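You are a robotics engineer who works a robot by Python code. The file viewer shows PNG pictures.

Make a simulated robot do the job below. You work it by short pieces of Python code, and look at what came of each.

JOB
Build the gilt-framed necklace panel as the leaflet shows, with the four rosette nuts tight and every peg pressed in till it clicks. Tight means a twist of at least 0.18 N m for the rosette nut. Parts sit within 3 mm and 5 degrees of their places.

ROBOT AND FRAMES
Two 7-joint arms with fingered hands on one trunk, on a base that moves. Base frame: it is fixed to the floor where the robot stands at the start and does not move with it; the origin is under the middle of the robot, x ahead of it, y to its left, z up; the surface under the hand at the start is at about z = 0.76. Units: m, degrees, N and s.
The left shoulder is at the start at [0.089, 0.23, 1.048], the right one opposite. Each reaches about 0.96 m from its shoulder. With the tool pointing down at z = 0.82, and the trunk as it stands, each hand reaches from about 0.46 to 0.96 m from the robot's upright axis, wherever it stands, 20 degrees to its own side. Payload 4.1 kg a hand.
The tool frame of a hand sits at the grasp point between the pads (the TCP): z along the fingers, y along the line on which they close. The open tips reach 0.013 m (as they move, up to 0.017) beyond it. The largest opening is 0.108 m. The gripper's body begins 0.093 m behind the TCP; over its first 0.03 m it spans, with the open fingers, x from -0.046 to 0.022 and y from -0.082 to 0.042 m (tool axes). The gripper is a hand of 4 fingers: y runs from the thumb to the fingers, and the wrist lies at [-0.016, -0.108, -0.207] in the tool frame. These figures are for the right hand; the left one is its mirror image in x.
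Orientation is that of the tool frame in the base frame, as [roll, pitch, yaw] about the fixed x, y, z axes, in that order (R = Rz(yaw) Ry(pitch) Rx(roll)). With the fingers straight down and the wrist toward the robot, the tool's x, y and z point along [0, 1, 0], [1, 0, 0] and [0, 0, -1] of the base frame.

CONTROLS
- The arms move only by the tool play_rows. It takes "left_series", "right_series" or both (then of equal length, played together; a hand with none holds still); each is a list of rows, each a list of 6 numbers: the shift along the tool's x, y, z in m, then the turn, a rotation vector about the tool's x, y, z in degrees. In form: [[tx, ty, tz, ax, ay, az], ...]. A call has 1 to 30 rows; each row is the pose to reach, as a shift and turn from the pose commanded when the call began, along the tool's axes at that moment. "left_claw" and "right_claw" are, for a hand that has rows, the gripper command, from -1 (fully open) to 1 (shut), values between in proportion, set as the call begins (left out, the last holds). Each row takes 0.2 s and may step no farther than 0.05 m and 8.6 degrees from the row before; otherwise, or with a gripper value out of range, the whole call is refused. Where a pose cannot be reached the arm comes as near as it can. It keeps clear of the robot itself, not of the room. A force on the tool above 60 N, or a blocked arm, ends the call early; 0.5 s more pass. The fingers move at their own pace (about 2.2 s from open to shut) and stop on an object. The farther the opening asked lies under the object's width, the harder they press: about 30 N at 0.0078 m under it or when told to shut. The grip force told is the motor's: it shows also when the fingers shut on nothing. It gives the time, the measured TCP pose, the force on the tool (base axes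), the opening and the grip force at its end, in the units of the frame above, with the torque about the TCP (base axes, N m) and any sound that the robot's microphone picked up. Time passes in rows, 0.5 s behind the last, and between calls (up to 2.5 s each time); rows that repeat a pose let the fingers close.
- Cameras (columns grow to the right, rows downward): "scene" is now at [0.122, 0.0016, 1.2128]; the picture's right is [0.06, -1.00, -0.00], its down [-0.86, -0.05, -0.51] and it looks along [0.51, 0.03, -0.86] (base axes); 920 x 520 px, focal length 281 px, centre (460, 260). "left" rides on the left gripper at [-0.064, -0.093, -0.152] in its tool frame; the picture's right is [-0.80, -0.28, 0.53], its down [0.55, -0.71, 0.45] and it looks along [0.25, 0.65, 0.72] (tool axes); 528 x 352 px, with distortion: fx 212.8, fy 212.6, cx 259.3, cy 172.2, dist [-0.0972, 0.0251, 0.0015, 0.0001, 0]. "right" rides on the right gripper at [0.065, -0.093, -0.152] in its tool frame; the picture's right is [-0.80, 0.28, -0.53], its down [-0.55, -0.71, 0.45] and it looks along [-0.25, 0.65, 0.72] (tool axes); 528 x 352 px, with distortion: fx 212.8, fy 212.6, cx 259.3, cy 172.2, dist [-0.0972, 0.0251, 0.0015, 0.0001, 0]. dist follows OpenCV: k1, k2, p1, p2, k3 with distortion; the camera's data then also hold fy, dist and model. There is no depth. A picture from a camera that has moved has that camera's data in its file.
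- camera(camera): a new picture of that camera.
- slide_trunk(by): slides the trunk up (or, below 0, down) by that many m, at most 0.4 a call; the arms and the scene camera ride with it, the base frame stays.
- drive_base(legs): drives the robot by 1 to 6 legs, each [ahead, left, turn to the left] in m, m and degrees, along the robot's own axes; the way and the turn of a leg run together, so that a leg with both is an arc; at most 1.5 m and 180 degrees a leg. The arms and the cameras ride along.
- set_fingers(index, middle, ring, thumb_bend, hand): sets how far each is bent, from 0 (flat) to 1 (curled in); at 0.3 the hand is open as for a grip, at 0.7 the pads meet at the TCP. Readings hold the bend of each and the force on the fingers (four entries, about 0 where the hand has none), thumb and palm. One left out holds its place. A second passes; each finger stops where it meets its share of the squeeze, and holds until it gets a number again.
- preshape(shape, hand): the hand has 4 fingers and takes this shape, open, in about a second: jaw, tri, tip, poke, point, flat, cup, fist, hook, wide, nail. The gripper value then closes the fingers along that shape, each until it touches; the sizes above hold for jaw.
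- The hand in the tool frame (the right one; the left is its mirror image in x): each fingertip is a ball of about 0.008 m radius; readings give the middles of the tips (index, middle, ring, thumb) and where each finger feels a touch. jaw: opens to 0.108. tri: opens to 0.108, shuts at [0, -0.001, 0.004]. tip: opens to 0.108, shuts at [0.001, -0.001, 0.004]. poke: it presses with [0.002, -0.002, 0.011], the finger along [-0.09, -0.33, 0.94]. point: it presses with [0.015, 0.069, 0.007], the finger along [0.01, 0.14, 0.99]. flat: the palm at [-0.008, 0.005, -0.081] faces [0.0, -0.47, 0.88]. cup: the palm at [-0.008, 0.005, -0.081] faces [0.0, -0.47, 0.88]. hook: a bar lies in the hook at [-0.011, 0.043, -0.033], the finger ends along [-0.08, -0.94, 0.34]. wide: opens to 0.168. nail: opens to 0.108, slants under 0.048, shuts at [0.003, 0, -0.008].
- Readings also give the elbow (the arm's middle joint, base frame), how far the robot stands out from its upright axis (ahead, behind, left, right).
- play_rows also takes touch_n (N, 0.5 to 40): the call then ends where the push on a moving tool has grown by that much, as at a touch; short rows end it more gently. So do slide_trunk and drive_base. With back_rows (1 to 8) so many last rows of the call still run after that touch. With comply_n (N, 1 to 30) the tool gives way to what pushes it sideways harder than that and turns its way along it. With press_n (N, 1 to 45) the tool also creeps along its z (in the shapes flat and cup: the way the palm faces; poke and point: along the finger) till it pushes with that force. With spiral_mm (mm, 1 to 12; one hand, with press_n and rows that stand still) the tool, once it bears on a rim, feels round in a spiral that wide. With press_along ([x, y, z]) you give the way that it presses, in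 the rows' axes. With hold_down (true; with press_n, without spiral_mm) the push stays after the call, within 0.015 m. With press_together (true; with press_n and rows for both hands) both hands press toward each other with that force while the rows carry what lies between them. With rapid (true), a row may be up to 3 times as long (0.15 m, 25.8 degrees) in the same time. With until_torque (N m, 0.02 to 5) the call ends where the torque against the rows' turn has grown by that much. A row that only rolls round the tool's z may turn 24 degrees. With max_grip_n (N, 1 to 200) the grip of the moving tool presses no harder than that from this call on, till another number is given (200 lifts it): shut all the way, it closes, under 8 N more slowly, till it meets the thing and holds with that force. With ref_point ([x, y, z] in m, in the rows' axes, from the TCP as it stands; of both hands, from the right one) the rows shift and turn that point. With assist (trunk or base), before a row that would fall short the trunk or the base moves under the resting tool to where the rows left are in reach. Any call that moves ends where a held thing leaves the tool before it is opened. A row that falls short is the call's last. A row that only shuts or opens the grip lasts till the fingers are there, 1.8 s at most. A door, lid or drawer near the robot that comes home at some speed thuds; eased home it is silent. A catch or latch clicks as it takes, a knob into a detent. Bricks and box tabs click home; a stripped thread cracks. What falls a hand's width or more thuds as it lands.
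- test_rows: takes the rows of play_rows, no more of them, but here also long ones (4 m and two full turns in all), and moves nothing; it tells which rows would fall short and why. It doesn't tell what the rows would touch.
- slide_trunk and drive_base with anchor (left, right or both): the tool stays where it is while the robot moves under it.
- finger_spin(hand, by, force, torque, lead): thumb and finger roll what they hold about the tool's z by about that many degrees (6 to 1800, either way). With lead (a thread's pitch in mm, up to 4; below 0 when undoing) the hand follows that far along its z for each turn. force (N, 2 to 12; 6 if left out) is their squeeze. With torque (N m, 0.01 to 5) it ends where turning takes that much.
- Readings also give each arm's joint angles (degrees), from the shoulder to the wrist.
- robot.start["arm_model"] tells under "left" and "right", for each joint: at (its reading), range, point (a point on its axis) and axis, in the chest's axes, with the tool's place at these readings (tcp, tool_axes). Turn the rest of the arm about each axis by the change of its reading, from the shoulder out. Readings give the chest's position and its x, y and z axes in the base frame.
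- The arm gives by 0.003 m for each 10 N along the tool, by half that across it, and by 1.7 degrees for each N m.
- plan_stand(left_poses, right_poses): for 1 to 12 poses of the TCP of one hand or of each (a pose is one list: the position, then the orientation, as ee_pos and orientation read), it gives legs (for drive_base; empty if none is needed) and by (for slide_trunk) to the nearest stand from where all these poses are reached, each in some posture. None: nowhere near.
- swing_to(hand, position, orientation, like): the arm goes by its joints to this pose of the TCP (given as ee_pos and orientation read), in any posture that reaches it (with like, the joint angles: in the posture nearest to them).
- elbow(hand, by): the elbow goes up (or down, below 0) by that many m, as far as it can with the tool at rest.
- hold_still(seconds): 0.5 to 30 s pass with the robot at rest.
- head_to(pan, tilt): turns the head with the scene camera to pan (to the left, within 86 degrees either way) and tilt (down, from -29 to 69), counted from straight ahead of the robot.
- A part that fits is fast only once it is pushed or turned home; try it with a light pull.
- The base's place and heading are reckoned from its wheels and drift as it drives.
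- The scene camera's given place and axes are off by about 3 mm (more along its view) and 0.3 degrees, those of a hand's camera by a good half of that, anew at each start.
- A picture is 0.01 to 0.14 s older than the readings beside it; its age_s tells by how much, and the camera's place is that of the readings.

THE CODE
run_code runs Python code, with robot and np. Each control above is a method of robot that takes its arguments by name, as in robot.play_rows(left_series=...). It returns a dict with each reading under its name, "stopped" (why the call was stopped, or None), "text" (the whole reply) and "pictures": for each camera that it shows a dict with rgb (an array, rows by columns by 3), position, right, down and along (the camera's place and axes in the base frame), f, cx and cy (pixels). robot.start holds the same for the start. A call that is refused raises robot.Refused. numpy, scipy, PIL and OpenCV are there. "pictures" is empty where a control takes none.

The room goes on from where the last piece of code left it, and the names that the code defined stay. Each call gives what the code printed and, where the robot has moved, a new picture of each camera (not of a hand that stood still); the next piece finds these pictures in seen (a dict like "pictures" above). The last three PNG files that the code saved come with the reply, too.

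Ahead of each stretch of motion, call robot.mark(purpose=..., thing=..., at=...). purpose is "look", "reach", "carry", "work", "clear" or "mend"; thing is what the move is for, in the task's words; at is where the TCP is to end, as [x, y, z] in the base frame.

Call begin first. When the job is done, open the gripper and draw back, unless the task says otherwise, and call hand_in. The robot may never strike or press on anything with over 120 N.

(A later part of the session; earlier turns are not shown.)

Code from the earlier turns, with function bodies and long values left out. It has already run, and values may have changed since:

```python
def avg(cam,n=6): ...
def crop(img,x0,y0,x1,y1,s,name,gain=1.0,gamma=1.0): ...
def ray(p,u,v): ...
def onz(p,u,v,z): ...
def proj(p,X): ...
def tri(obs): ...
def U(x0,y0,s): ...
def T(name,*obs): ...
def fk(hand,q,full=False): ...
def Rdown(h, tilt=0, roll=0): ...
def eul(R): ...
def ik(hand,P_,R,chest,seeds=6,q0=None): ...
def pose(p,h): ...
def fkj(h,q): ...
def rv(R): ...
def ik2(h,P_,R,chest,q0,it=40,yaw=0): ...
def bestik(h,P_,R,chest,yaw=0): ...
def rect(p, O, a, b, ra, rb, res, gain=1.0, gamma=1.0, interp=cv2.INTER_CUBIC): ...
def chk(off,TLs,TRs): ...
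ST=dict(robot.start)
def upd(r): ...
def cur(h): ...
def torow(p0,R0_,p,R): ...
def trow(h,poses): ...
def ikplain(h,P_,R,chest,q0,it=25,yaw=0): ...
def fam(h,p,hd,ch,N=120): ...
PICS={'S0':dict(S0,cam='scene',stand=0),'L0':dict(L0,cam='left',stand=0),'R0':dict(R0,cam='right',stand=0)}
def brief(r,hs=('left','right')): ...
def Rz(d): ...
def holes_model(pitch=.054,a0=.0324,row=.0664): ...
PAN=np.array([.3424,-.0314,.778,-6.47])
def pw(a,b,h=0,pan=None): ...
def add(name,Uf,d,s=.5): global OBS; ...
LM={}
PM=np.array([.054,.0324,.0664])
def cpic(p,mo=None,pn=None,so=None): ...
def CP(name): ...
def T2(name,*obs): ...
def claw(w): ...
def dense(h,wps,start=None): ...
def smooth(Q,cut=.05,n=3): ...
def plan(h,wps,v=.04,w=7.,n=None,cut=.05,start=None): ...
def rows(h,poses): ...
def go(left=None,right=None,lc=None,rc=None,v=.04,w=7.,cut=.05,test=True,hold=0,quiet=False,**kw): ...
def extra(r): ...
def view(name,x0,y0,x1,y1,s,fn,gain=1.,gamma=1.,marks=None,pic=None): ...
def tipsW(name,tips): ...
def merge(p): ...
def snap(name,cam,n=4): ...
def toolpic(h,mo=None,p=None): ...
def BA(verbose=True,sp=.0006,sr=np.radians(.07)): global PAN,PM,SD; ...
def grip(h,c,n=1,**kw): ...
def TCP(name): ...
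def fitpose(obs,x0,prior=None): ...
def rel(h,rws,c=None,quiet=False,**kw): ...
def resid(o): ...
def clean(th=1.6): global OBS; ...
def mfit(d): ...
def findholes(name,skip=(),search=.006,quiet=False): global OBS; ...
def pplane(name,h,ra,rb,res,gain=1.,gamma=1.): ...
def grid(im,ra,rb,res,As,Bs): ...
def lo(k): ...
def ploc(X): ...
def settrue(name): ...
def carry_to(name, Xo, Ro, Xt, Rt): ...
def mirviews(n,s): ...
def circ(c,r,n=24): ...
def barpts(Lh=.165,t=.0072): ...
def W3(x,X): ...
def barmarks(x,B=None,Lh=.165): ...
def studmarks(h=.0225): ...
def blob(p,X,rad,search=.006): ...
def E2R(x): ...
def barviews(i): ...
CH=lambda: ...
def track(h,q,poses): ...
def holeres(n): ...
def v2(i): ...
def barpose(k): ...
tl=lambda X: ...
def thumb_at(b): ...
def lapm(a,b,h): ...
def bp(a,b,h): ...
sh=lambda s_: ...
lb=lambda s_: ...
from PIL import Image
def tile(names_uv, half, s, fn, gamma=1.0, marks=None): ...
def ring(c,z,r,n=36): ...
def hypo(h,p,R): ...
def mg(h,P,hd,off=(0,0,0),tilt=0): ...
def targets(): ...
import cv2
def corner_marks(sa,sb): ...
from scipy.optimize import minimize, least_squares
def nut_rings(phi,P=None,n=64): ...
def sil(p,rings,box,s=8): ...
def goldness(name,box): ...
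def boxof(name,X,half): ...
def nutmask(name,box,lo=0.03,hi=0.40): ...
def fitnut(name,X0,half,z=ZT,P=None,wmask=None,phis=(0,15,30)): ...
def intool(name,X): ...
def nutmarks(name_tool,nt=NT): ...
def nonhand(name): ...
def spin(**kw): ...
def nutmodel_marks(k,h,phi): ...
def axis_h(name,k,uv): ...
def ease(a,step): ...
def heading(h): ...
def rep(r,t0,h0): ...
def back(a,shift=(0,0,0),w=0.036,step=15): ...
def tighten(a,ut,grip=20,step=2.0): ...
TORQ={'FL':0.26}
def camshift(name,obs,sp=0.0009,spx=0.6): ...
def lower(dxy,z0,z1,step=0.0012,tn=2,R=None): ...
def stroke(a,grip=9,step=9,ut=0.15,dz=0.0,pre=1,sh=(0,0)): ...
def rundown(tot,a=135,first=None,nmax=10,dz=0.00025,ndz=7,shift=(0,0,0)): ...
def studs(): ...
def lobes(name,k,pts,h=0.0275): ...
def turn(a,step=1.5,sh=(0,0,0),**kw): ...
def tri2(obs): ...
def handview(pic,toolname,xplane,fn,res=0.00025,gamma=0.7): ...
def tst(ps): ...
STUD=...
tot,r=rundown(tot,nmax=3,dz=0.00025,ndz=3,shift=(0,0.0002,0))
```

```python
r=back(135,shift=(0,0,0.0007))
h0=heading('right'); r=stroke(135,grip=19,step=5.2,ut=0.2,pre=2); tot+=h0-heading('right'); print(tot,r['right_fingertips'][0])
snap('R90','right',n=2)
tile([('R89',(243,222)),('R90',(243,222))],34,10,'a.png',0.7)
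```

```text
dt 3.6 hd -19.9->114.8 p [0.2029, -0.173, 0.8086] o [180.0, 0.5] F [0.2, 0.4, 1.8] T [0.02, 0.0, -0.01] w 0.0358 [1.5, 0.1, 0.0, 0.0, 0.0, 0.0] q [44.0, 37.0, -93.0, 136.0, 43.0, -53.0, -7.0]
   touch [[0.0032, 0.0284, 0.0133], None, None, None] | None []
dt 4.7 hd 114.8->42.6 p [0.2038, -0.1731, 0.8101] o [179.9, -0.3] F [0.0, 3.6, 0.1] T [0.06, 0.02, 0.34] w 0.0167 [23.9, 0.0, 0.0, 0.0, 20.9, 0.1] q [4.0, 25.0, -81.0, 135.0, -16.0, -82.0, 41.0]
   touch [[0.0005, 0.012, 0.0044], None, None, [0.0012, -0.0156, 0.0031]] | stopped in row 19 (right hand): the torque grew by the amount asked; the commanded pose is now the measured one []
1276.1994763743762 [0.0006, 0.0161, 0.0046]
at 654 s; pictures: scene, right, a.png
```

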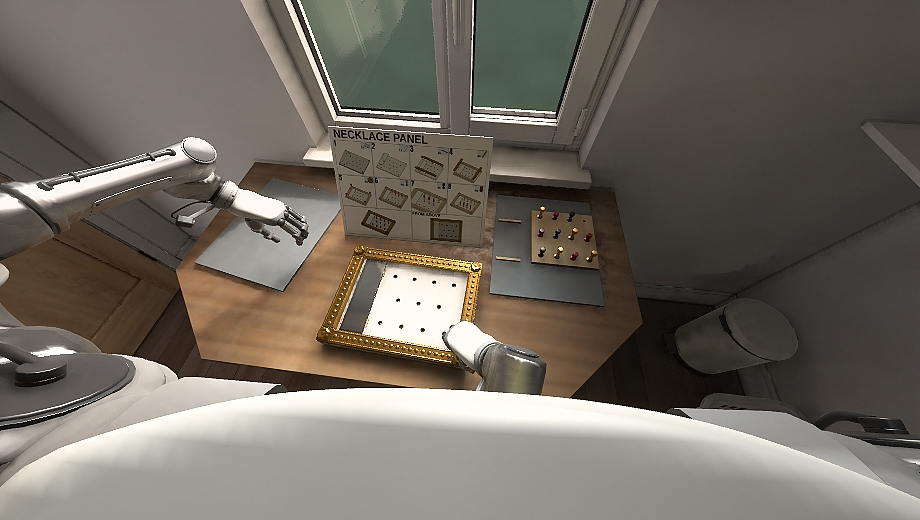

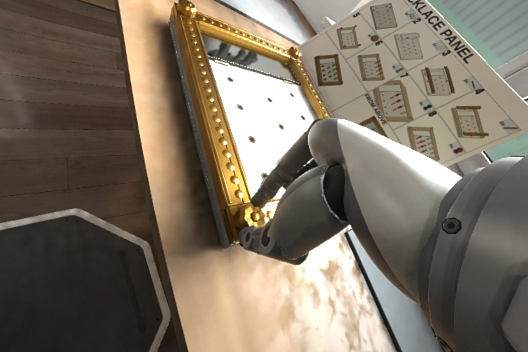

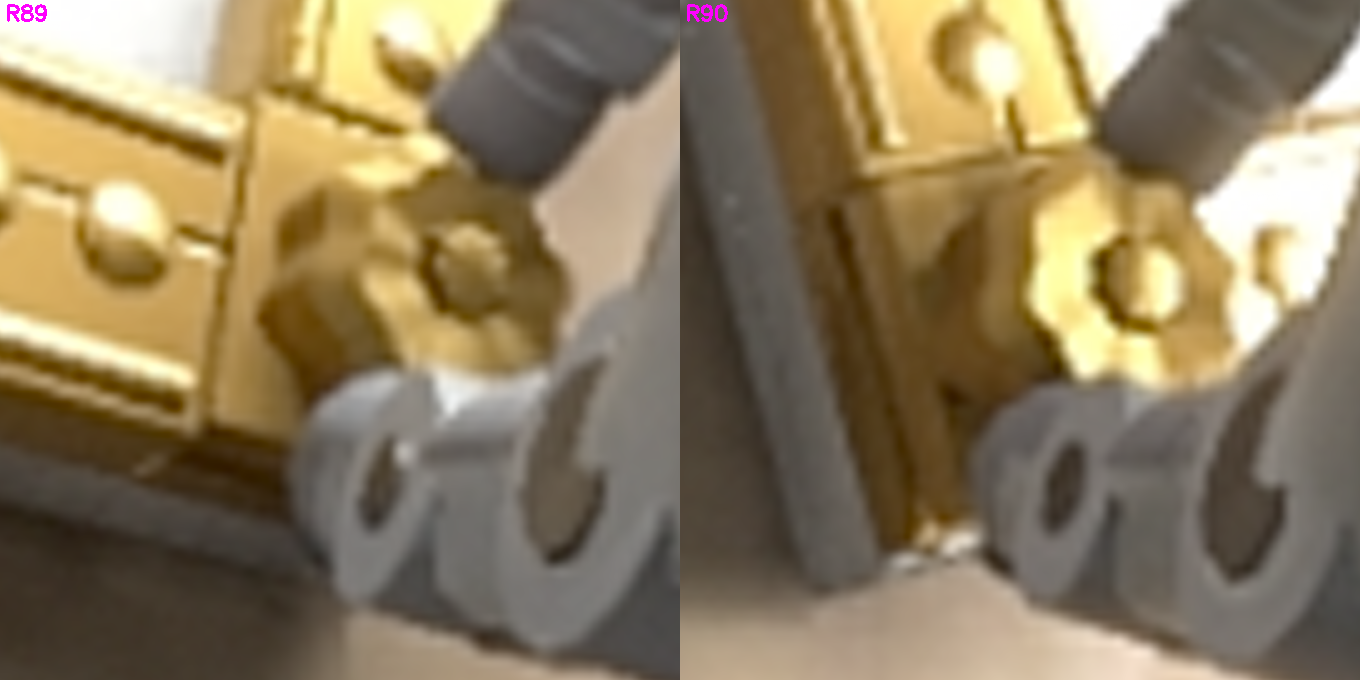

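```python
TORQ['NR']=0.34
print([l for l in r['text'].split('\n') if not l.startswith(('left_','right_','chest','head','trunk','robot x','stands','time_s'))])
def pegmarks(c,top,zb=0.7807):
    return [(ring(c,top,0.008,24),(0,255,0)),(ring(c,top-0.010,0.008,24),(0,255,255)),(ring(c,zb,0.008,24),(255,0,255))]
mid=lambda n,k:np.ravel(proj(CP(n),np.r_[LM[k][:2],(LM[k][2]+0.7807)/2]))
sel=[('R42','g21'),('R43','g21'),('R52','r22'),('R82','k02'),('R75','g00'),('R52','g21')]
tile([(n,mid(n,k)) for n,k in sel],32,7,'a.png',0.7)
mk=sum([pegmarks(LM[k],LM[k][2]) for k in ('g21','r22','k02','g00')],[])
tile([(n,mid(n,k)) for n,k in sel],32,7,'b.png',0.7,marks=mk)
```

```text
["right joints allow a turn about the tool's z of: [70.0, -260.0]", 'stopped in row 19 (right hand): the torque grew by the amount asked; the commanded pose is now the measured one']
at 654 s; pictures: a.png, b.png
```

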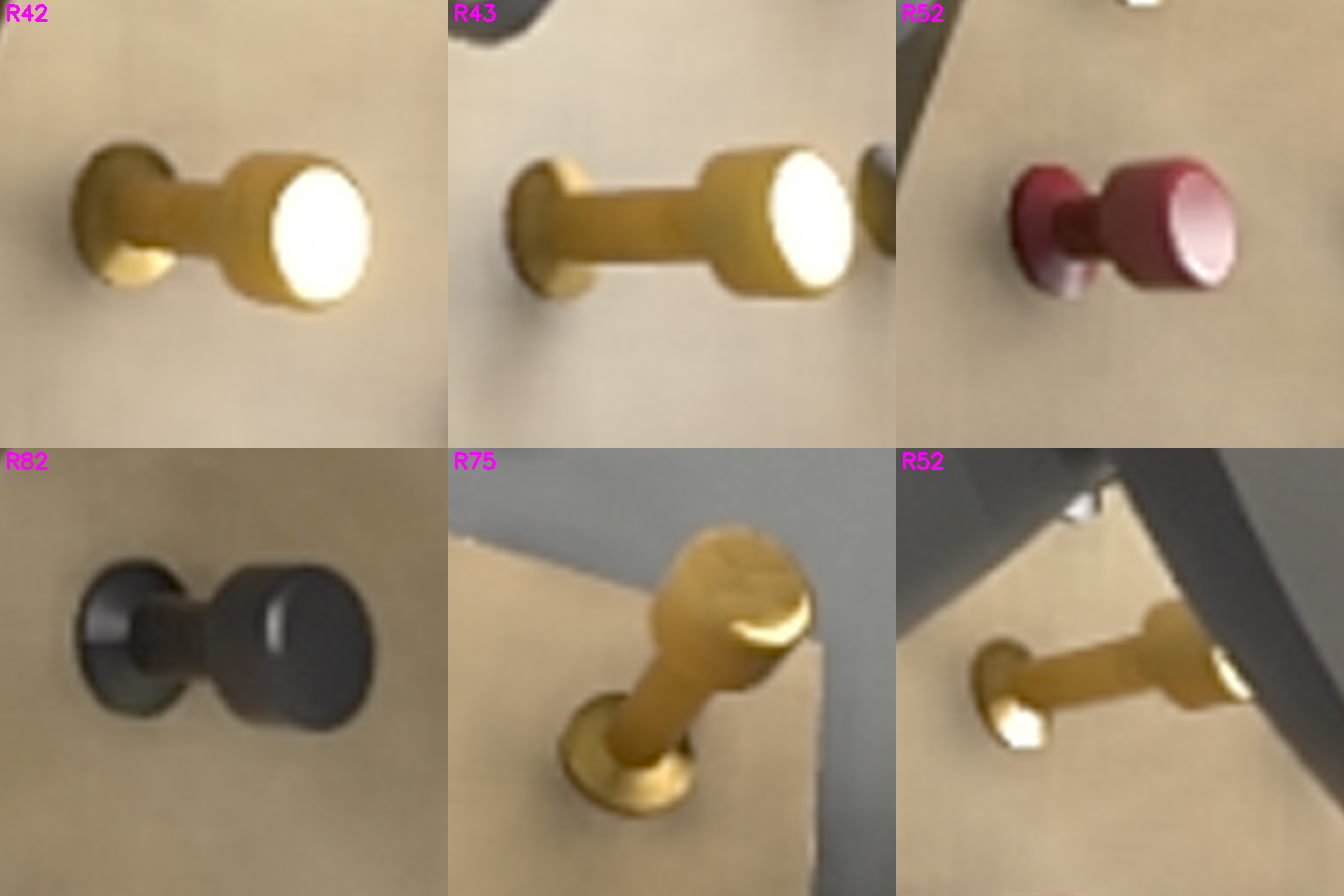

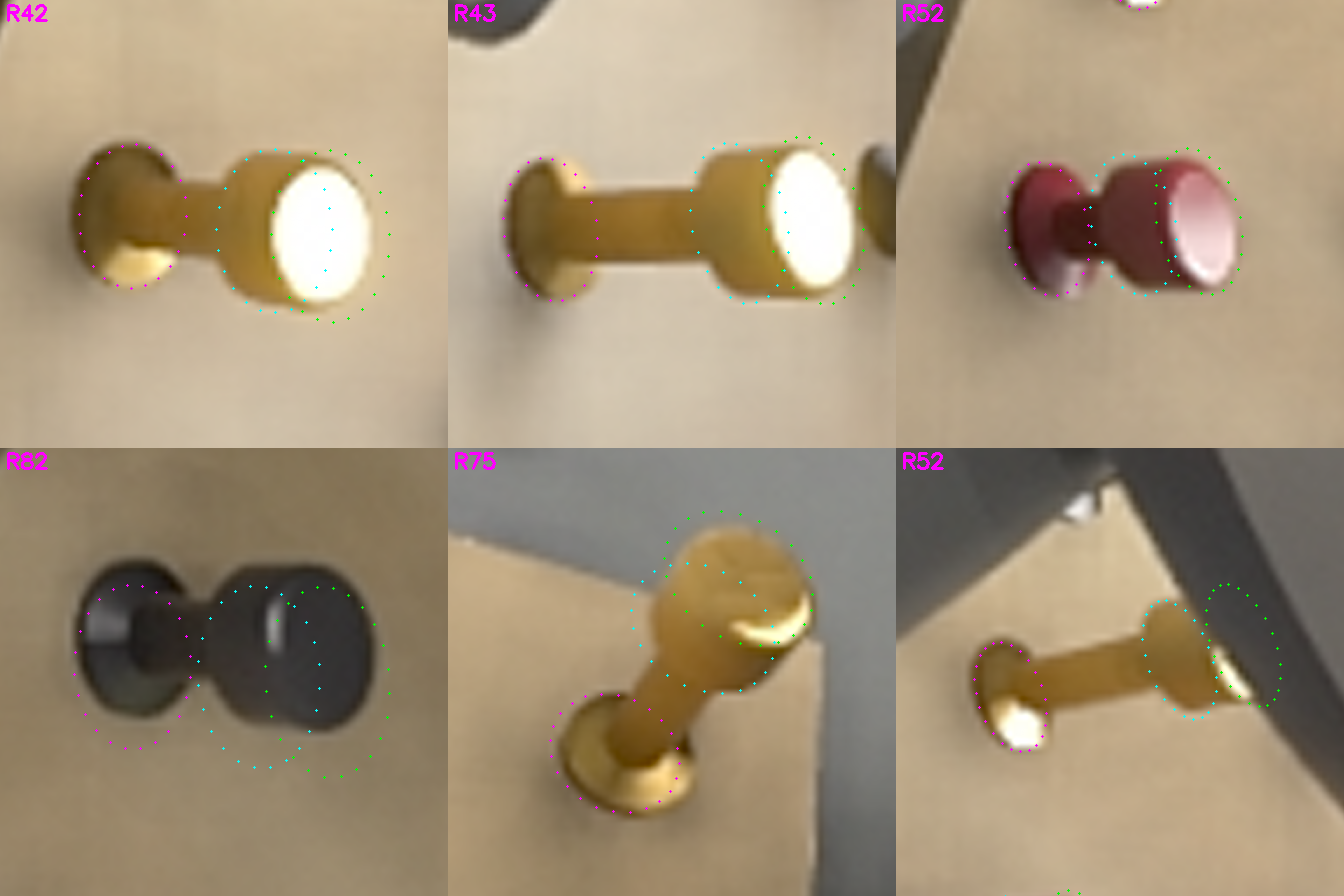

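```python
from scipy.ndimage import map_coordinates
PH={'g':0.0392,'k':0.0309,'r':0.0240}
PG=dict(rh=0.0073,hh=0.0092,rn=0.0036,rc=0.008,pin=0.010,rp=0.003)
def peg_profile(H,pin=False):
    g=PG
    pr=[(g['rc'],0),(g['rc'],0.001),(g['rn'],0.0035),(g['rn'],H-g['hh']-0.0005),(g['rh'],H-g['hh']),(g['rh'],H-0.001),(g['rh']-0.001,H)]
    if pin: pr=[(g['rp']-0.0007,-g['pin']),(g['rp'],-g['pin']+0.001),(g['rp'],-0.0001)]+pr
    return pr
def peg_rings(base,axis,H,pin=False,n=28):
    axis=np.asarray(axis,float); axis=axis/np.linalg.norm(axis)
    e1=np.cross(axis,[0,1,0]); e1/=np.linalg.norm(e1); e2=np.cross(axis,e1)
    t=np.linspace(0,2*np.pi,n,endpoint=False)
    return [np.asarray(base)+z*axis+r*(np.outer(np.cos(t),e1)+np.outer(np.sin(t),e2)) for r,z in peg_profile(H,pin)]
def contour(p,rings,s=8):
    uv=np.vstack([proj(p,r) for r in rings]); x0,y0=np.floor(uv.min(0))-3; x1,y1=np.ceil(uv.max(0))+3
    box=(int(x0),int(y0),int(x1),int(y1))
    m=np.zeros(((box[3]-box[1])*s,(box[2]-box[0])*s),np.uint8)
    uvs=[((proj(p,r)-[box[0],box[1]]+0.5)*s-0.5) for r in rings]
    f=lambda a:np.round(a*16).astype(np.int32)
    for a in uvs: cv2.fillPoly(m,[f(a)],255,shift=4)
    for a,b in zip(uvs[:-1],uvs[1:]):
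        cv2.fillConvexPoly(m,cv2.convexHull(f(np.vstack([a,b]))),255,shift=4)
    c=max(cv2.findContours(m,cv2.RETR_EXTERNAL,cv2.CHAIN_APPROX_NONE)[0],key=len)[:,0,:].astype(float)
    tn=np.roll(c,-4,0)-np.roll(c,4,0); tn/=np.linalg.norm(tn,axis=1)[:,None]
    nr=np.c_[-tn[:,1],tn[:,0]]
    pts=(c+0.5)/s-0.5+[box[0],box[1]]
    return pts[::4],nr[::4]
def labimg(name):
    return cv2.cvtColor(np.asarray(PICS[name]['rgb'],np.float32)/255,cv2.COLOR_RGB2Lab)
def edge_shift(name,pts,nr,rng=5,keep=None,cap=30):
    L=labimg(name)
    if keep is not None: pts,nr=pts[keep],nr[keep]
    def sc(d):
        a=pts+d+0.9*nr; b=pts+d-0.9*nr
        dd=np.stack([map_coordinates(L[...,k],[a[:,1],a[:,0]],order=1,mode='nearest')-map_coordinates(L[...,k],[b[:,1],b[:,0]],order=1,mode='nearest') for k in range(3)],1)
        return float(np.tanh(np.linalg.norm(dd*[1,1.5,1.5],axis=1)/cap).mean())
    g=np.arange(-rng,rng+0.01,0.5)
    b=max((sc(np.array([x,y])),x,y) for x in g for y in g)
    o=minimize(lambda d:-sc(d),[b[1],b[2]],method='Nelder-Mead',options=dict(xatol=0.02,fatol=1e-4,initial_simplex=np.array([[b[1],b[2]],[b[1]+.3,b[2]],[b[1],b[2]+.3]])))
    return o.x,-o.fun
ZB=0.7807
def pegfit(name,xy,col,zb=ZB,rng=5,occl=None):
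    p=CP(name); H=PH[col]; base=np.array([xy[0],xy[1],zb])
    pts,nr=contour(p,peg_rings(base,[0,0,1],H))
    keep=np.ones(len(pts),bool) if occl is None else ~occl(pts)
    d,s=edge_shift(name,pts,nr,rng,keep)
    m=base+[0,0,H*0.55]; uv=np.ravel(proj(p,m))+d
    return onz(p,uv[0],uv[1],m[2])[:2],s,pts[keep]+d
ims=[]
res={}
for n,k in sel:
    xy,s_,pts=pegfit(n,LM[k][:2],k[0]); print(n,k,np.round((xy-LM[k][:2])*1000,1),round(s_,2)); res[(n,k)]=pts
def tile2(items,half,s,fn,gamma=0.7,nc=3):
    ims=[]
    for n,(u,v),ptl in items:
        M=np.array([[s,0,-(u-half)*s],[0,s,-(v-half)*s]],float)
        im=cv2.warpAffine(np.asarray(PICS[n]['rgb'],np.float32),M,(int(2*half*s),int(2*half*s)),flags=cv2.INTER_CUBIC)
        im=(255*np.clip(im/255,0,1)**gamma).astype(np.uint8).copy()
        for pts,col in ptl:
            for a in pts: cv2.circle(im,(int(round((a[0]-u+half)*s)),int(round((a[1]-v+half)*s))),1,col,-1)
        cv2.putText(im,n,(5,20),0,0.7,(255,0,255),2); ims.append(im)
    nc=min(nc,len(ims))
    while len(ims)%nc: ims.append(np.zeros_like(ims[0]))
    Image.fromarray(np.vstack([np.hstack(ims[i:i+nc]) for i in range(0,len(ims),nc)])).save(fn)
tile2([(n,mid(n,k),[(res[(n,k)],(0,255,0))]) for n,k in sel],32,7,'a.png')
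```

```text
R42 g21 [-1.4 -0.1] 0.69
R43 g21 [ 0.1 -0.1] 0.79
R52 r22 [0.7 0.2] 0.74
R82 k02 [ 1.6 -2.3] 0.67
R75 g00 [ 1.3 -0.2] 0.65
R52 g21 [-1.2 -0.3] 0.59
at 654 s; pictures: a.png
```

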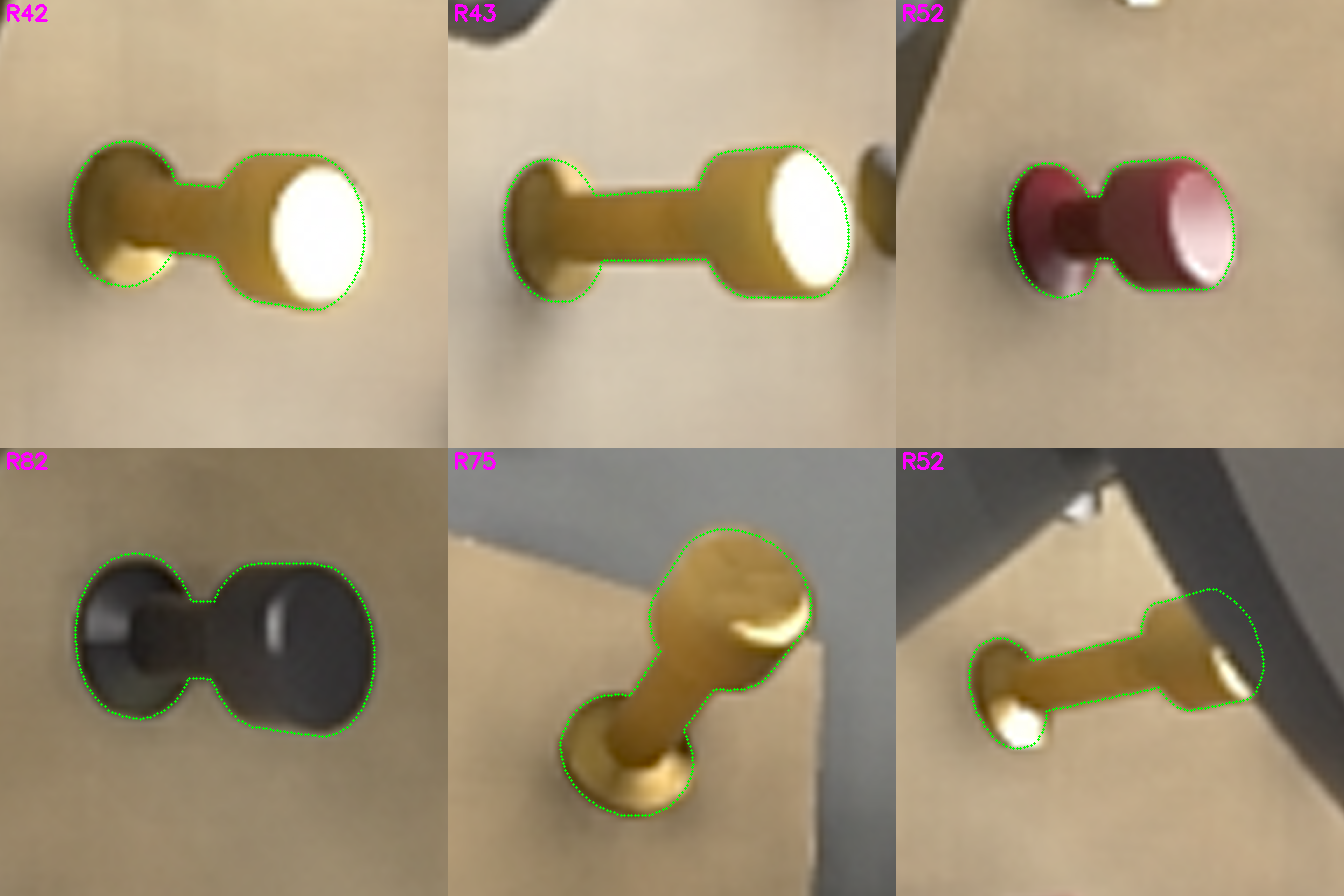

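```python
view('R80',130,0,380,150,5,'a.png',gamma=0.6,gain=1.3)
view('R77',290,235,450,352,6,'b.png',gamma=0.7,gain=1.2)
view('R48',230,255,440,352,6,'c.png',gamma=0.6,gain=1.3)
```

```text
at 654 s; pictures: a.png, b.png, c.png
```

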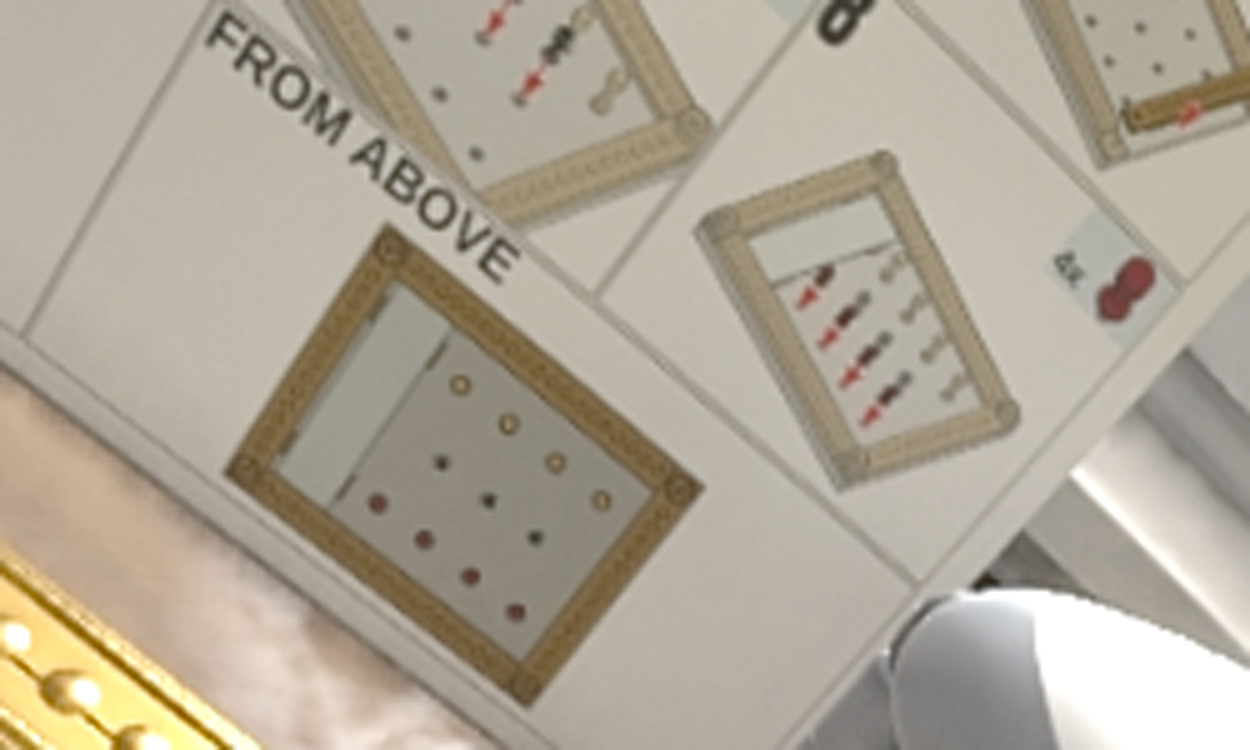

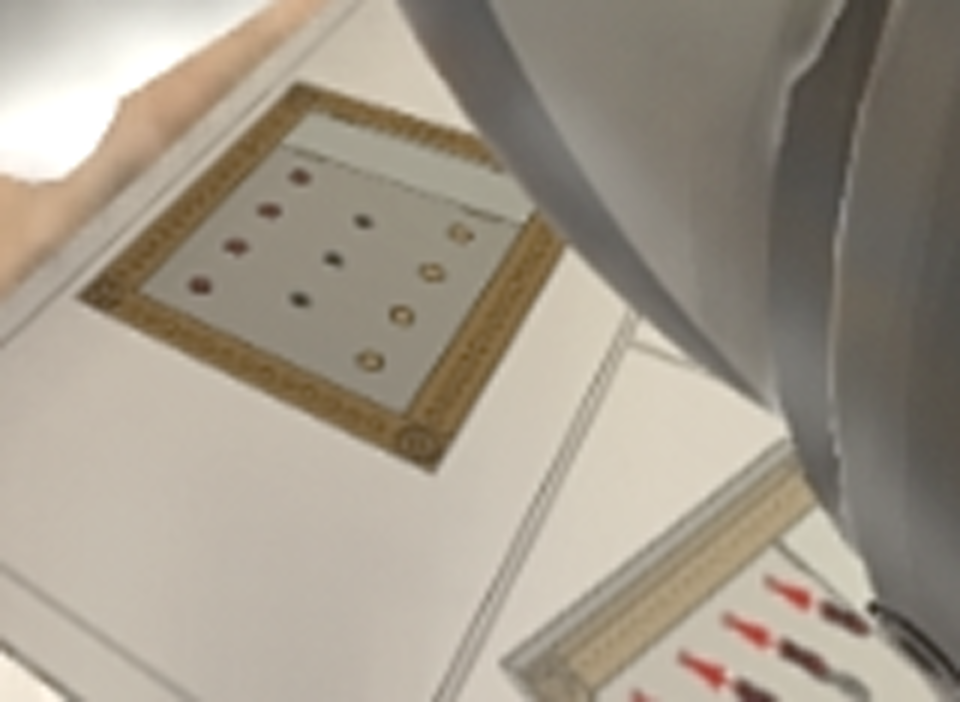

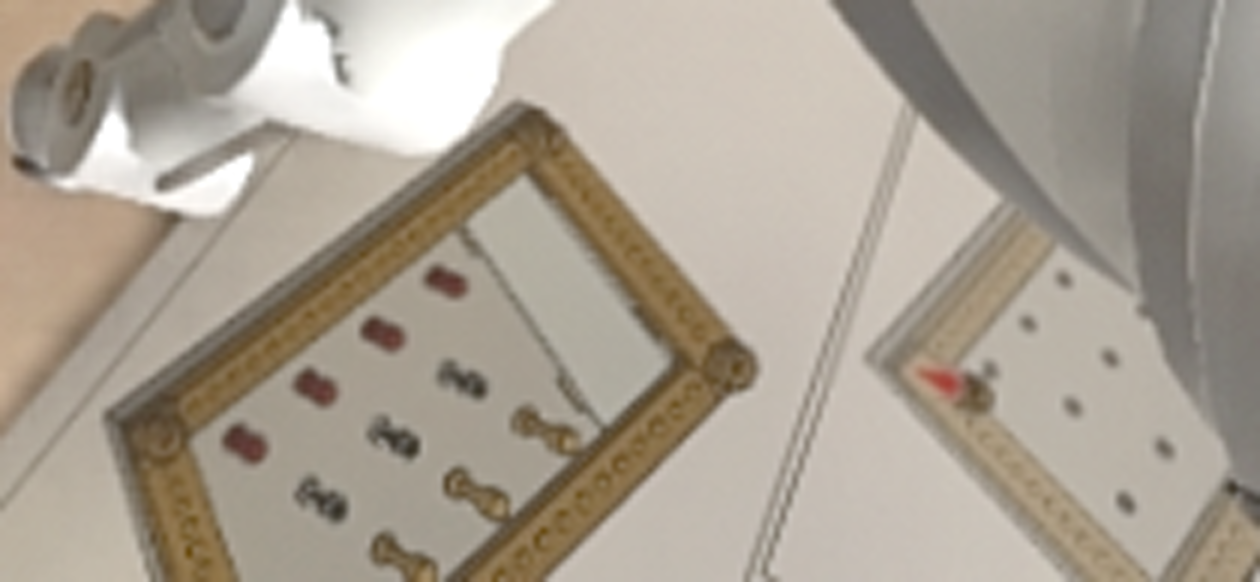

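```python
p0,R0=cur('right')
robot.mark(purpose="clear", thing="fourth rosette nut", at=np.round(p0+[0.01,0,0.035],4).tolist())
r=rel('right',[[0]*6,[0,0,-0.012,0,0,0],[0,0.003,-0.026,0,0,0],[-0.003,0.010,-0.036,0,0,0]],c=claw(0.040),quiet=True)
snap('R91','right',n=2)
K=LM['g21']; print(K)
robot.mark(purpose="reach", thing="first gold peg", at=np.round(K,4).tolist())
r=robot.preshape(shape='tri',hand='right'); upd(r)
R=Rdown(20)
r=go(right=[((0.30,-0.25,0.86),35),((K[0]-0.02,K[1]+0.015,0.865),21),(K+[0,0,0.022],R)],rc=claw(0.034),v=0.04,cut=0.03)
print(ST['right_fingertips'])
snap('R92','right'); snap('S92','scene',n=2)
xy,s_,pts=pegfit('R92',K[:2],'g'); print(xy,s_,intool('R92',np.r_[xy,K[2]]))
tile2([('R92',(243,222),[(pts,(0,255,0))]),('R91',(235,225),[])],40,8,'a.png')
```

```text
[ 0.4966 -0.4282  0.8206]
t=659.5 stopped=None
 right: p=[0.4957, -0.4311, 0.8446] o=[-179.8, 0.2, 110.0] F=[-0.3, -1.3, 0.0] T=[0.02, 0.02, 0.0] w=0.0349 g=0.0 q=[15.6, 48.2, -39.0, 121.7, 25.4, -66.1, 37.1]
  >> right joints allow a turn about the tool's z of: [100.0, -230.0]
[[0.0089, 0.0241, 0.0041], [-0.0096, 0.0253, 0.0037], [-0.0266, -0.0074, -0.0594], [-0.0019, -0.0249, 0.0037]]
[ 0.497  -0.4295] 0.6886605648100368 [0.0017 0.0018 0.0242]
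at 660 s; pictures: scene, right, a.png
```

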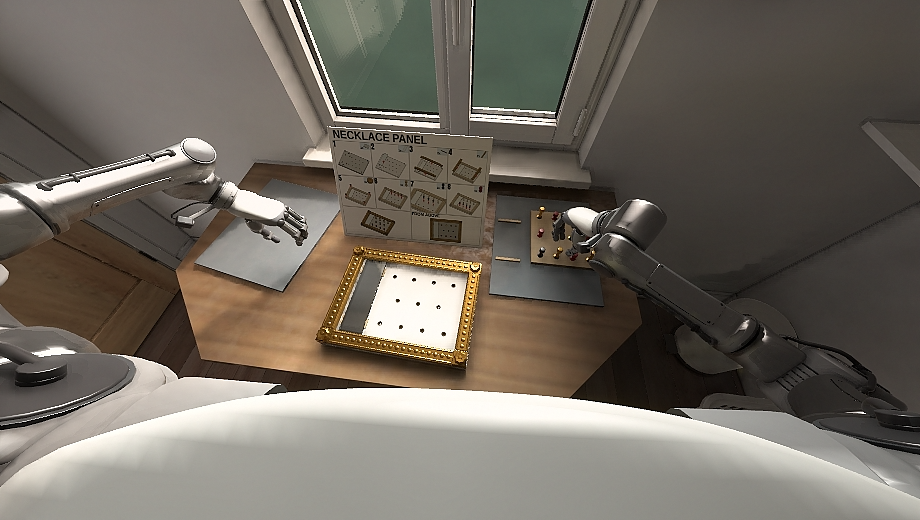

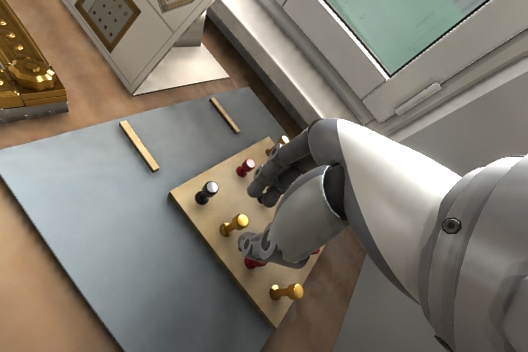

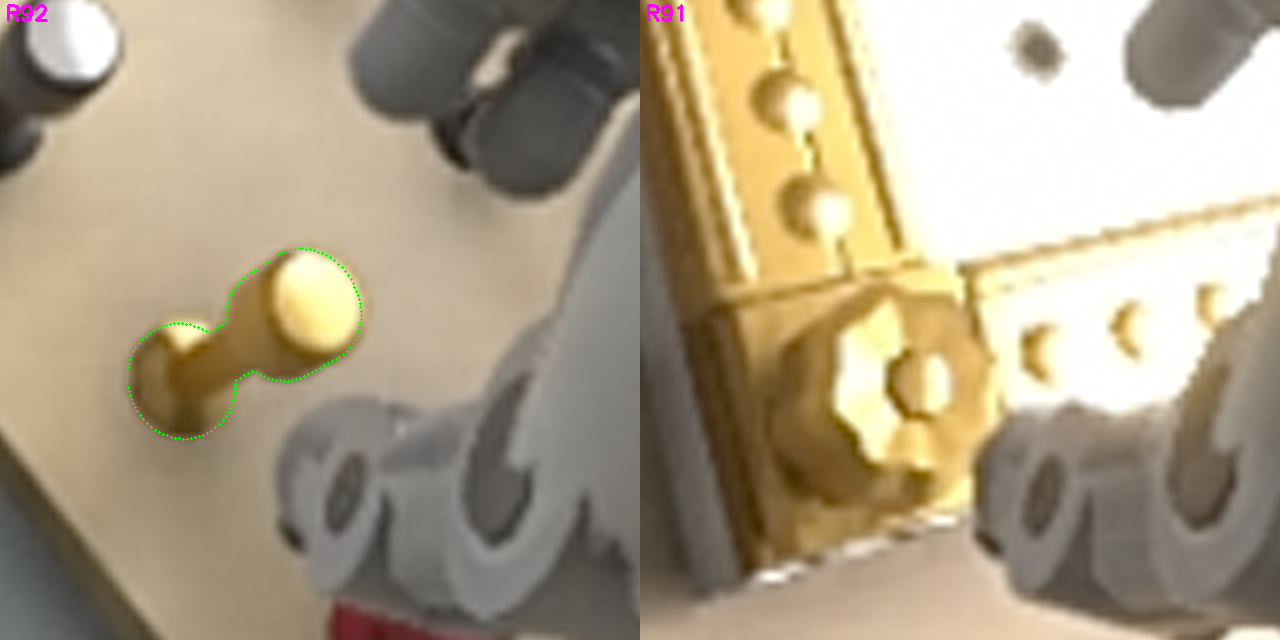

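```python
def handmask(pts):
    # rough outline of thumb and fingers about a held peg, right camera
    polys=[np.array([[237,236],[241,227],[250,224],[262,222],[270,215],[300,200],[300,290],[237,290]],np.float32),
           np.array([[246,190],[246,203],[254,209],[262,217],[275,217],[300,190],[280,160]],np.float32)]
    return np.array([any(cv2.pointPolygonTest(P_,(float(a),float(b)),False)>=0 for P_ in polys) for a,b in pts])
d=intool('R92',np.r_[xy,ZB+PH['g']]); sh=d-np.array([-0.0004,0.0015,-0.0003]); print(sh)
r=rel('right',[[sh[0]*0.7,sh[1]*0.7,sh[2]*0.35,0,0,0],[sh[0],sh[1],sh[2]*0.75,0,0,0],[sh[0],sh[1],sh[2],0,0,0]],quiet=True)
snap('R93','right',n=2)
xy,s_,pts=pegfit('R93',xy,'g',occl=lambda p:(p[:,1]>233)&(p[:,0]>238)); d=intool('R93',np.r_[xy,ZB+PH['g']]); print(xy,s_,d)
if abs(d[0]+0.0004)<0.001 and abs(d[1]-0.0015)<0.002:
    r=rel('right',[[0]*6]*2,c=1.0,max_grip_n=10); print(r['right_touch'])
snap('R94','right',n=2)
tile2([('R93',(248,218),[(pts,(0,255,0))]),('R94',(248,218),[(pts,(0,255,0))])],32,10,'a.png')
```

```text
[0.0021 0.0003 0.0252]
[ 0.4967 -0.4291] 0.6679948786823497 [-0.0012  0.0012 -0.0013]
t=662.6 stopped=None
 right: p=[0.4958, -0.428, 0.8183] o=[-180.0, 0.3, 109.8] F=[0.3, -0.2, 0.5] T=[-0.02, -0.01, -0.01] w=0.0067 g=7.0 q=[14.3, 46.3, -40.2, 118.6, 22.7, -63.4, 36.5]
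  >> right joints allow a turn about the tool's z of: [110.0, -230.0]
  tips [[0.0092, 0.0082, 0.0032], [-0.0097, 0.0095, 0.0051], [-0.0269, -0.0066, -0.0627], [-0.0005, -0.0148, 0.0028]] [2.0, 3.5, 0.0, 0.0, 5.5, 0.1]
[[0.0054, 0.0035, 0.0035], [-0.0053, 0.0042, 0.0055], None, [-0.0021, -0.0083, 0.0036]]
at 663 s; pictures: scene, right, a.png
```

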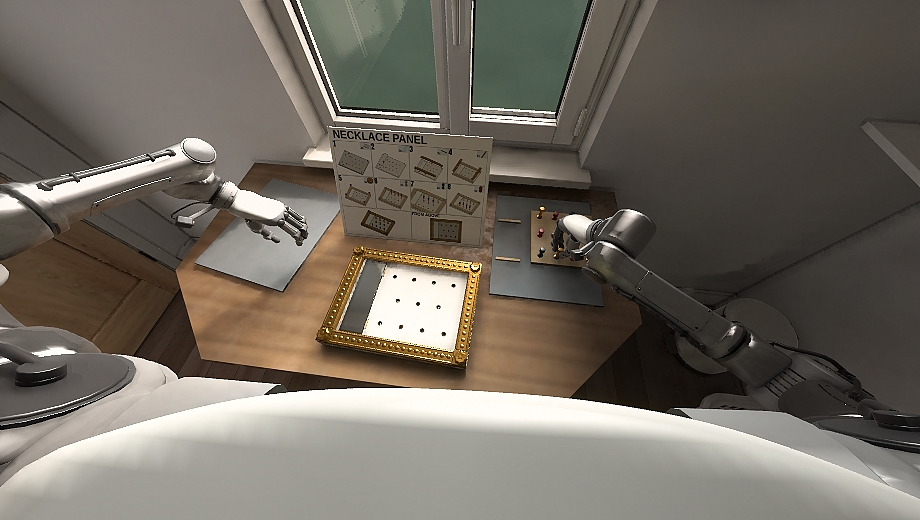

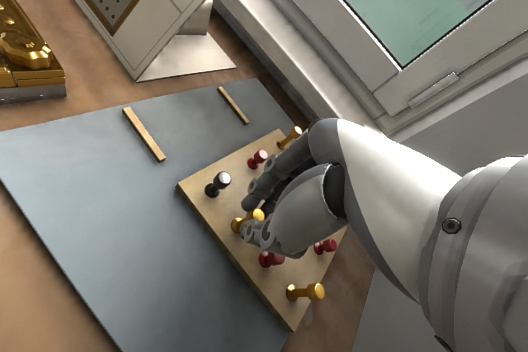

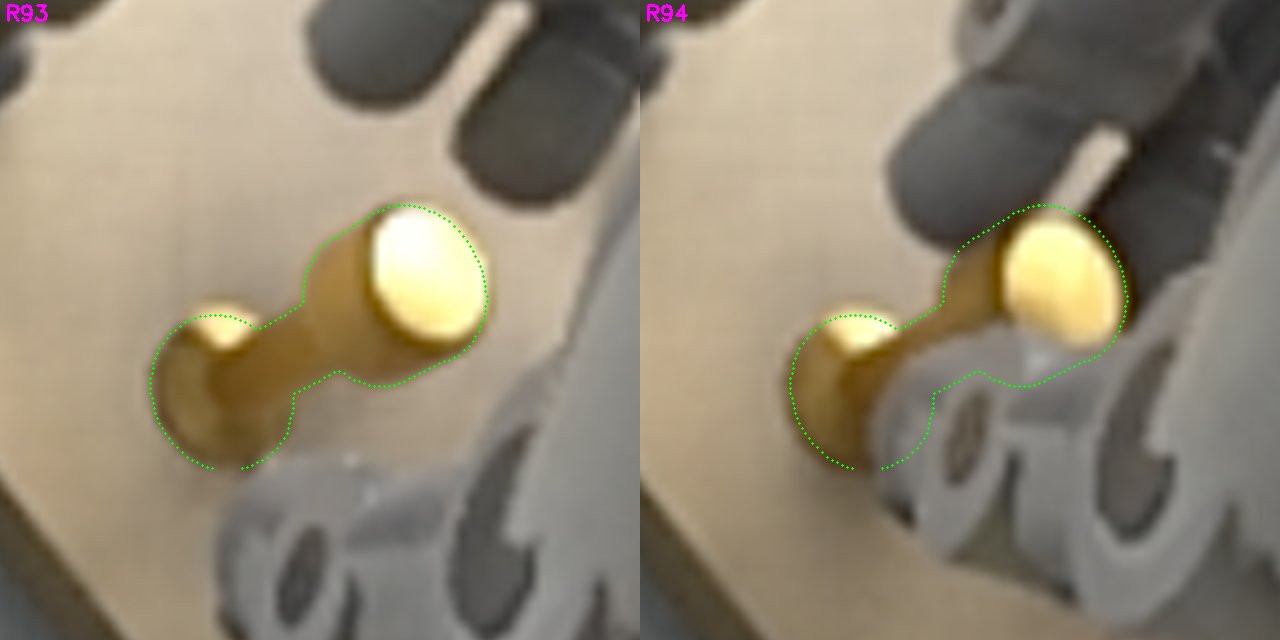

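```python
HM=holes_model(*PM)
def hole(k,h=0.0): return pw(HM[k][0],HM[k][1],h)
HD=20; R=Rdown(HD)
P=hole('h1')+[0,0,PH['g']-0.001+0.010+0.012]-R@np.array([-0.0005,0.0,0])
robot.mark(purpose="carry", thing="first gold peg to the far row's left hole", at=np.round(P-[0,0,0.022],4).tolist())
p0,R0=cur('right')
r=rel('right',[[0]*6,[0,0,-0.004,0,0,0],[0,0,-0.012,0,0,0],[0,0,-0.024,0,0,0]],c=1.0,max_grip_n=10,quiet=True); rep(r,r['time_s'],HD)
if not r['stopped']:
    r=go(right=[(p0+[-0.005,0.01,0.07],R),((0.44,-0.22,0.895),HD),(P+[0,-0.02,0.035],R),(P,R)],v=0.04,cut=0.025)
    print(ST['right_touch'])
    snap('R95','right'); snap('L95','left'); snap('S95','scene',n=2)
    for n in ('R95','L95','S95'): findholes(n,quiet=True)
    BA(False); print(PAN)
    for n in ('R95','L95','S95'): holeres(n)
    tile([('R95',(240,225)),('L95',np.ravel(proj(CP('L95'),hole('h1',0.025))))],34,10,'a.png',0.9,marks=[(ring(hole('h1'),PAN[2],0.006,16),(0,255,0))])
```

```text
dt 0.0 hd 20.0->19.8 p [0.4941, -0.4278, 0.8412] o [-180.0, 0.3] F [-0.5, 0.4, 1.0] T [0.01, -0.01, -0.01] w 0.0056 [2.6, 4.4, 0.1, 0.1, 6.9, 0.1] q [16.0, 48.0, -39.0, 122.0, 25.0, -66.0, 37.0]
   touch [[0.0048, 0.0035, 0.0036], [-0.0052, 0.0036, 0.005], None, [-0.0009, -0.0091, 0.0023]] | None []
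t=668.3 stopped=None
 right: p=[0.411, 0.0159, 0.8452] o=[179.9, -0.1, 110.0] F=[0.2, 0.1, -0.3] T=[0.03, 0.02, 0.02] w=0.0058 g=7.5 q=[41.0, -0.9, -75.2, 97.1, 3.5, -90.2, 71.3]
  >> right joints allow a turn about the tool's z of: [20.0, -180.0]
[[0.0052, 0.004, 0.0037], [-0.0051, 0.0043, 0.0053], None, [-0.0012, -0.0084, 0.0027]]
[ 0.3389 -0.0244  0.7808 -6.3431]
R95 4 [-0.   -0.02]
L95 9 [-0.01 -0.  ]
S95 4 [ 0.01 -0.  ]
at 668 s; pictures: scene, right, a.png
```

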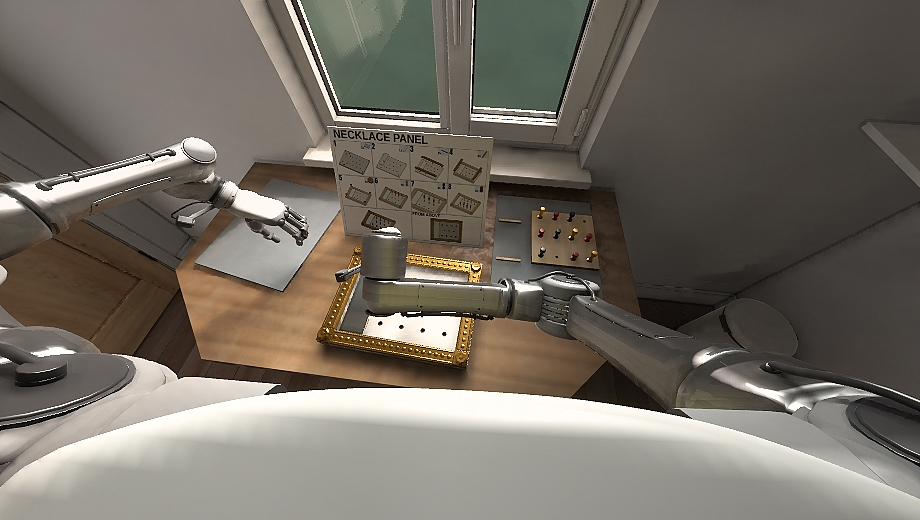

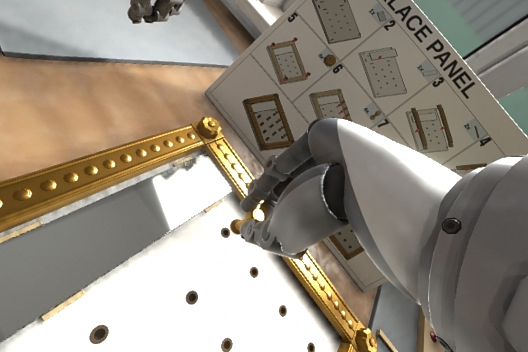

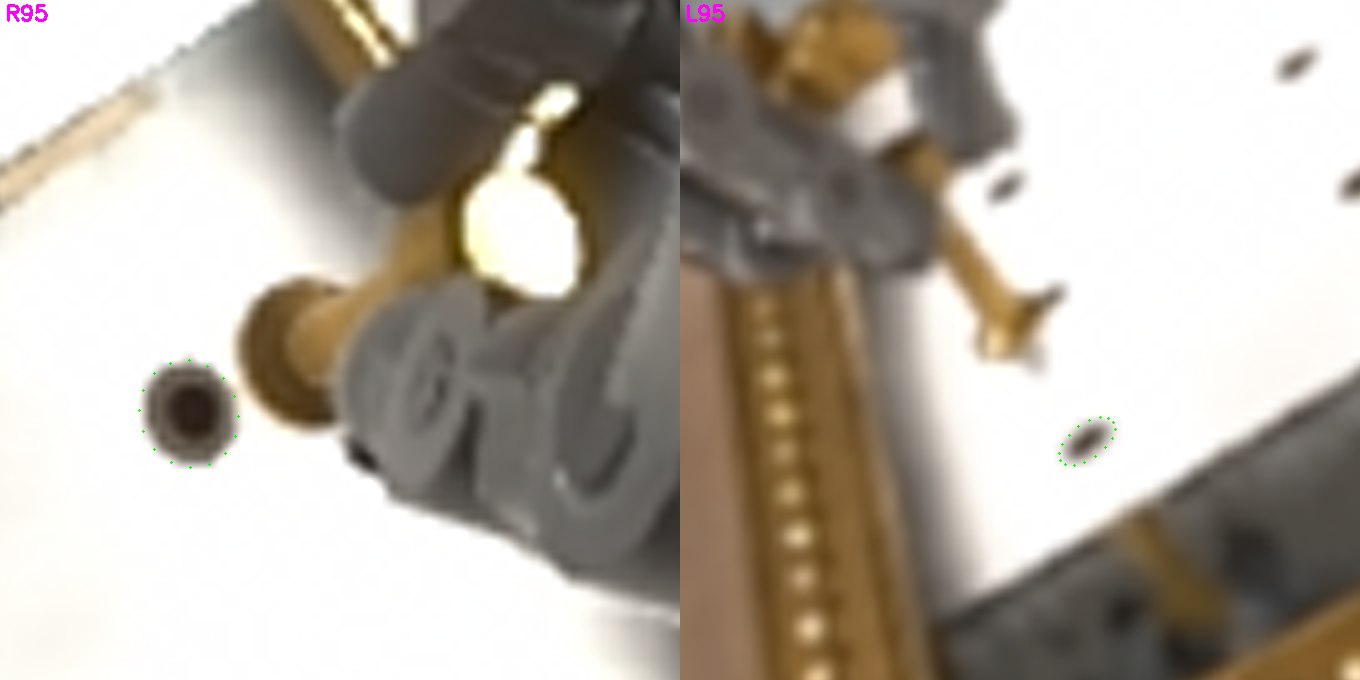

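```python
def toolX(name,v):
    pT,RT=TCP(name); return pT+np.asarray(v)@RT.T
def onplane_tool(name,uv,zt):
    p=CP(name); pT,RT=TCP(name)
    d=onz(p,uv[0],uv[1],0.0)-p['position']; o=RT.T@(p['position']-pT); d=RT.T@d
    return o+d*(zt-o[2])/d[2]
def circ_pts(name,c,r,n=72):
    t=np.linspace(0,2*np.pi,n,endpoint=False)
    uv=proj(CP(name),toolX(name,np.c_[c[0]+r*np.cos(t),c[1]+r*np.sin(t),np.full(n,c[2])]))
    tn=np.roll(uv,-1,0)-np.roll(uv,1,0); tn/=np.linalg.norm(tn,axis=1)[:,None]
    return uv,np.c_[-tn[:,1],tn[:,0]]
THUMB=np.array([[239.3,234],[239.6,227],[242.5,222.5],[248,219.5],[253,218],[256,221],[262,220],[268,212],[300,200],[300,290],[239,290]],np.float32)
def inthumb(pts): return np.array([cv2.pointPolygonTest(THUMB,(float(a),float(b)),True)>=-0.8 for a,b in pts])
def inhand(name,col,ztop,g=(-0.0005,0.0)):
    H=PH[col]
    c=np.array([g[0],g[1],ztop+H-0.0005])
    for it in range(2):
        uv,nr=circ_pts(name,c,PG['rc']); cu=np.ravel(proj(CP(name),toolX(name,c)))
        rel_=uv-cu; ang=np.degrees(np.arctan2(-rel_[:,1],rel_[:,0]))%360
        keep=(~inthumb(uv))&(ang>65)&(ang<320)
        d,s1=edge_shift(name,uv,nr,4 if it==0 else 1,keep); c=onplane_tool(name,cu+d,c[2]); pc=uv[keep]+d
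    t=np.array([g[0],g[1],ztop])
    for it in range(2):
        uv,nr=circ_pts(name,t,PG['rh']-0.0008); cu=np.ravel(proj(CP(name),toolX(name,t)))
        keep=~inthumb(uv)
        d,s2=edge_shift(name,uv,nr,3 if it==0 else 1,keep); t=onplane_tool(name,cu+d,t[2]); pt=uv[keep]+d
    ax=(c-t)/(c-t)[2]
    return dict(collar=c,top=t,tilt=np.degrees(ax[:2]),tip=c+ax*0.008,s=(round(s1,2),round(s2,2)),pc=pc,pt=pt)
I=inhand('R95','g',-0.0013)
print({k:np.round(I[k],4) for k in ('collar','top','tilt','tip','s')}); print('hole in tool',intool('R95',hole('h1')))
base=toolX('R95',I['collar']+[0,0,0.0005]); ax=toolX('R95',I['top'])-base
PG['pin']=0.008
cl,_=contour(CP('L95'),peg_rings(base,ax,PH['g'],pin=True))
tile2([('R95',(244,222),[(I['pc'],(0,255,0)),(I['pt'],(255,0,255))]),('L95',np.ravel(proj(CP('L95'),hole('h1',0.03))),[(cl,(0,255,0))])],24,14,'a.png',0.9)
```

```text
{'collar': array([-0.0003, -0.0007,  0.0374]), 'top': array([-0.0017, -0.0005, -0.0013]), 'tilt': array([ 2.0648, -0.231 ]), 'tip': array([ 0.    , -0.0007,  0.0454]), 's': array([0.96, 0.91])}
hole in tool [ 0.0009 -0.0009  0.0647]
at 668 s; pictures: a.png
```

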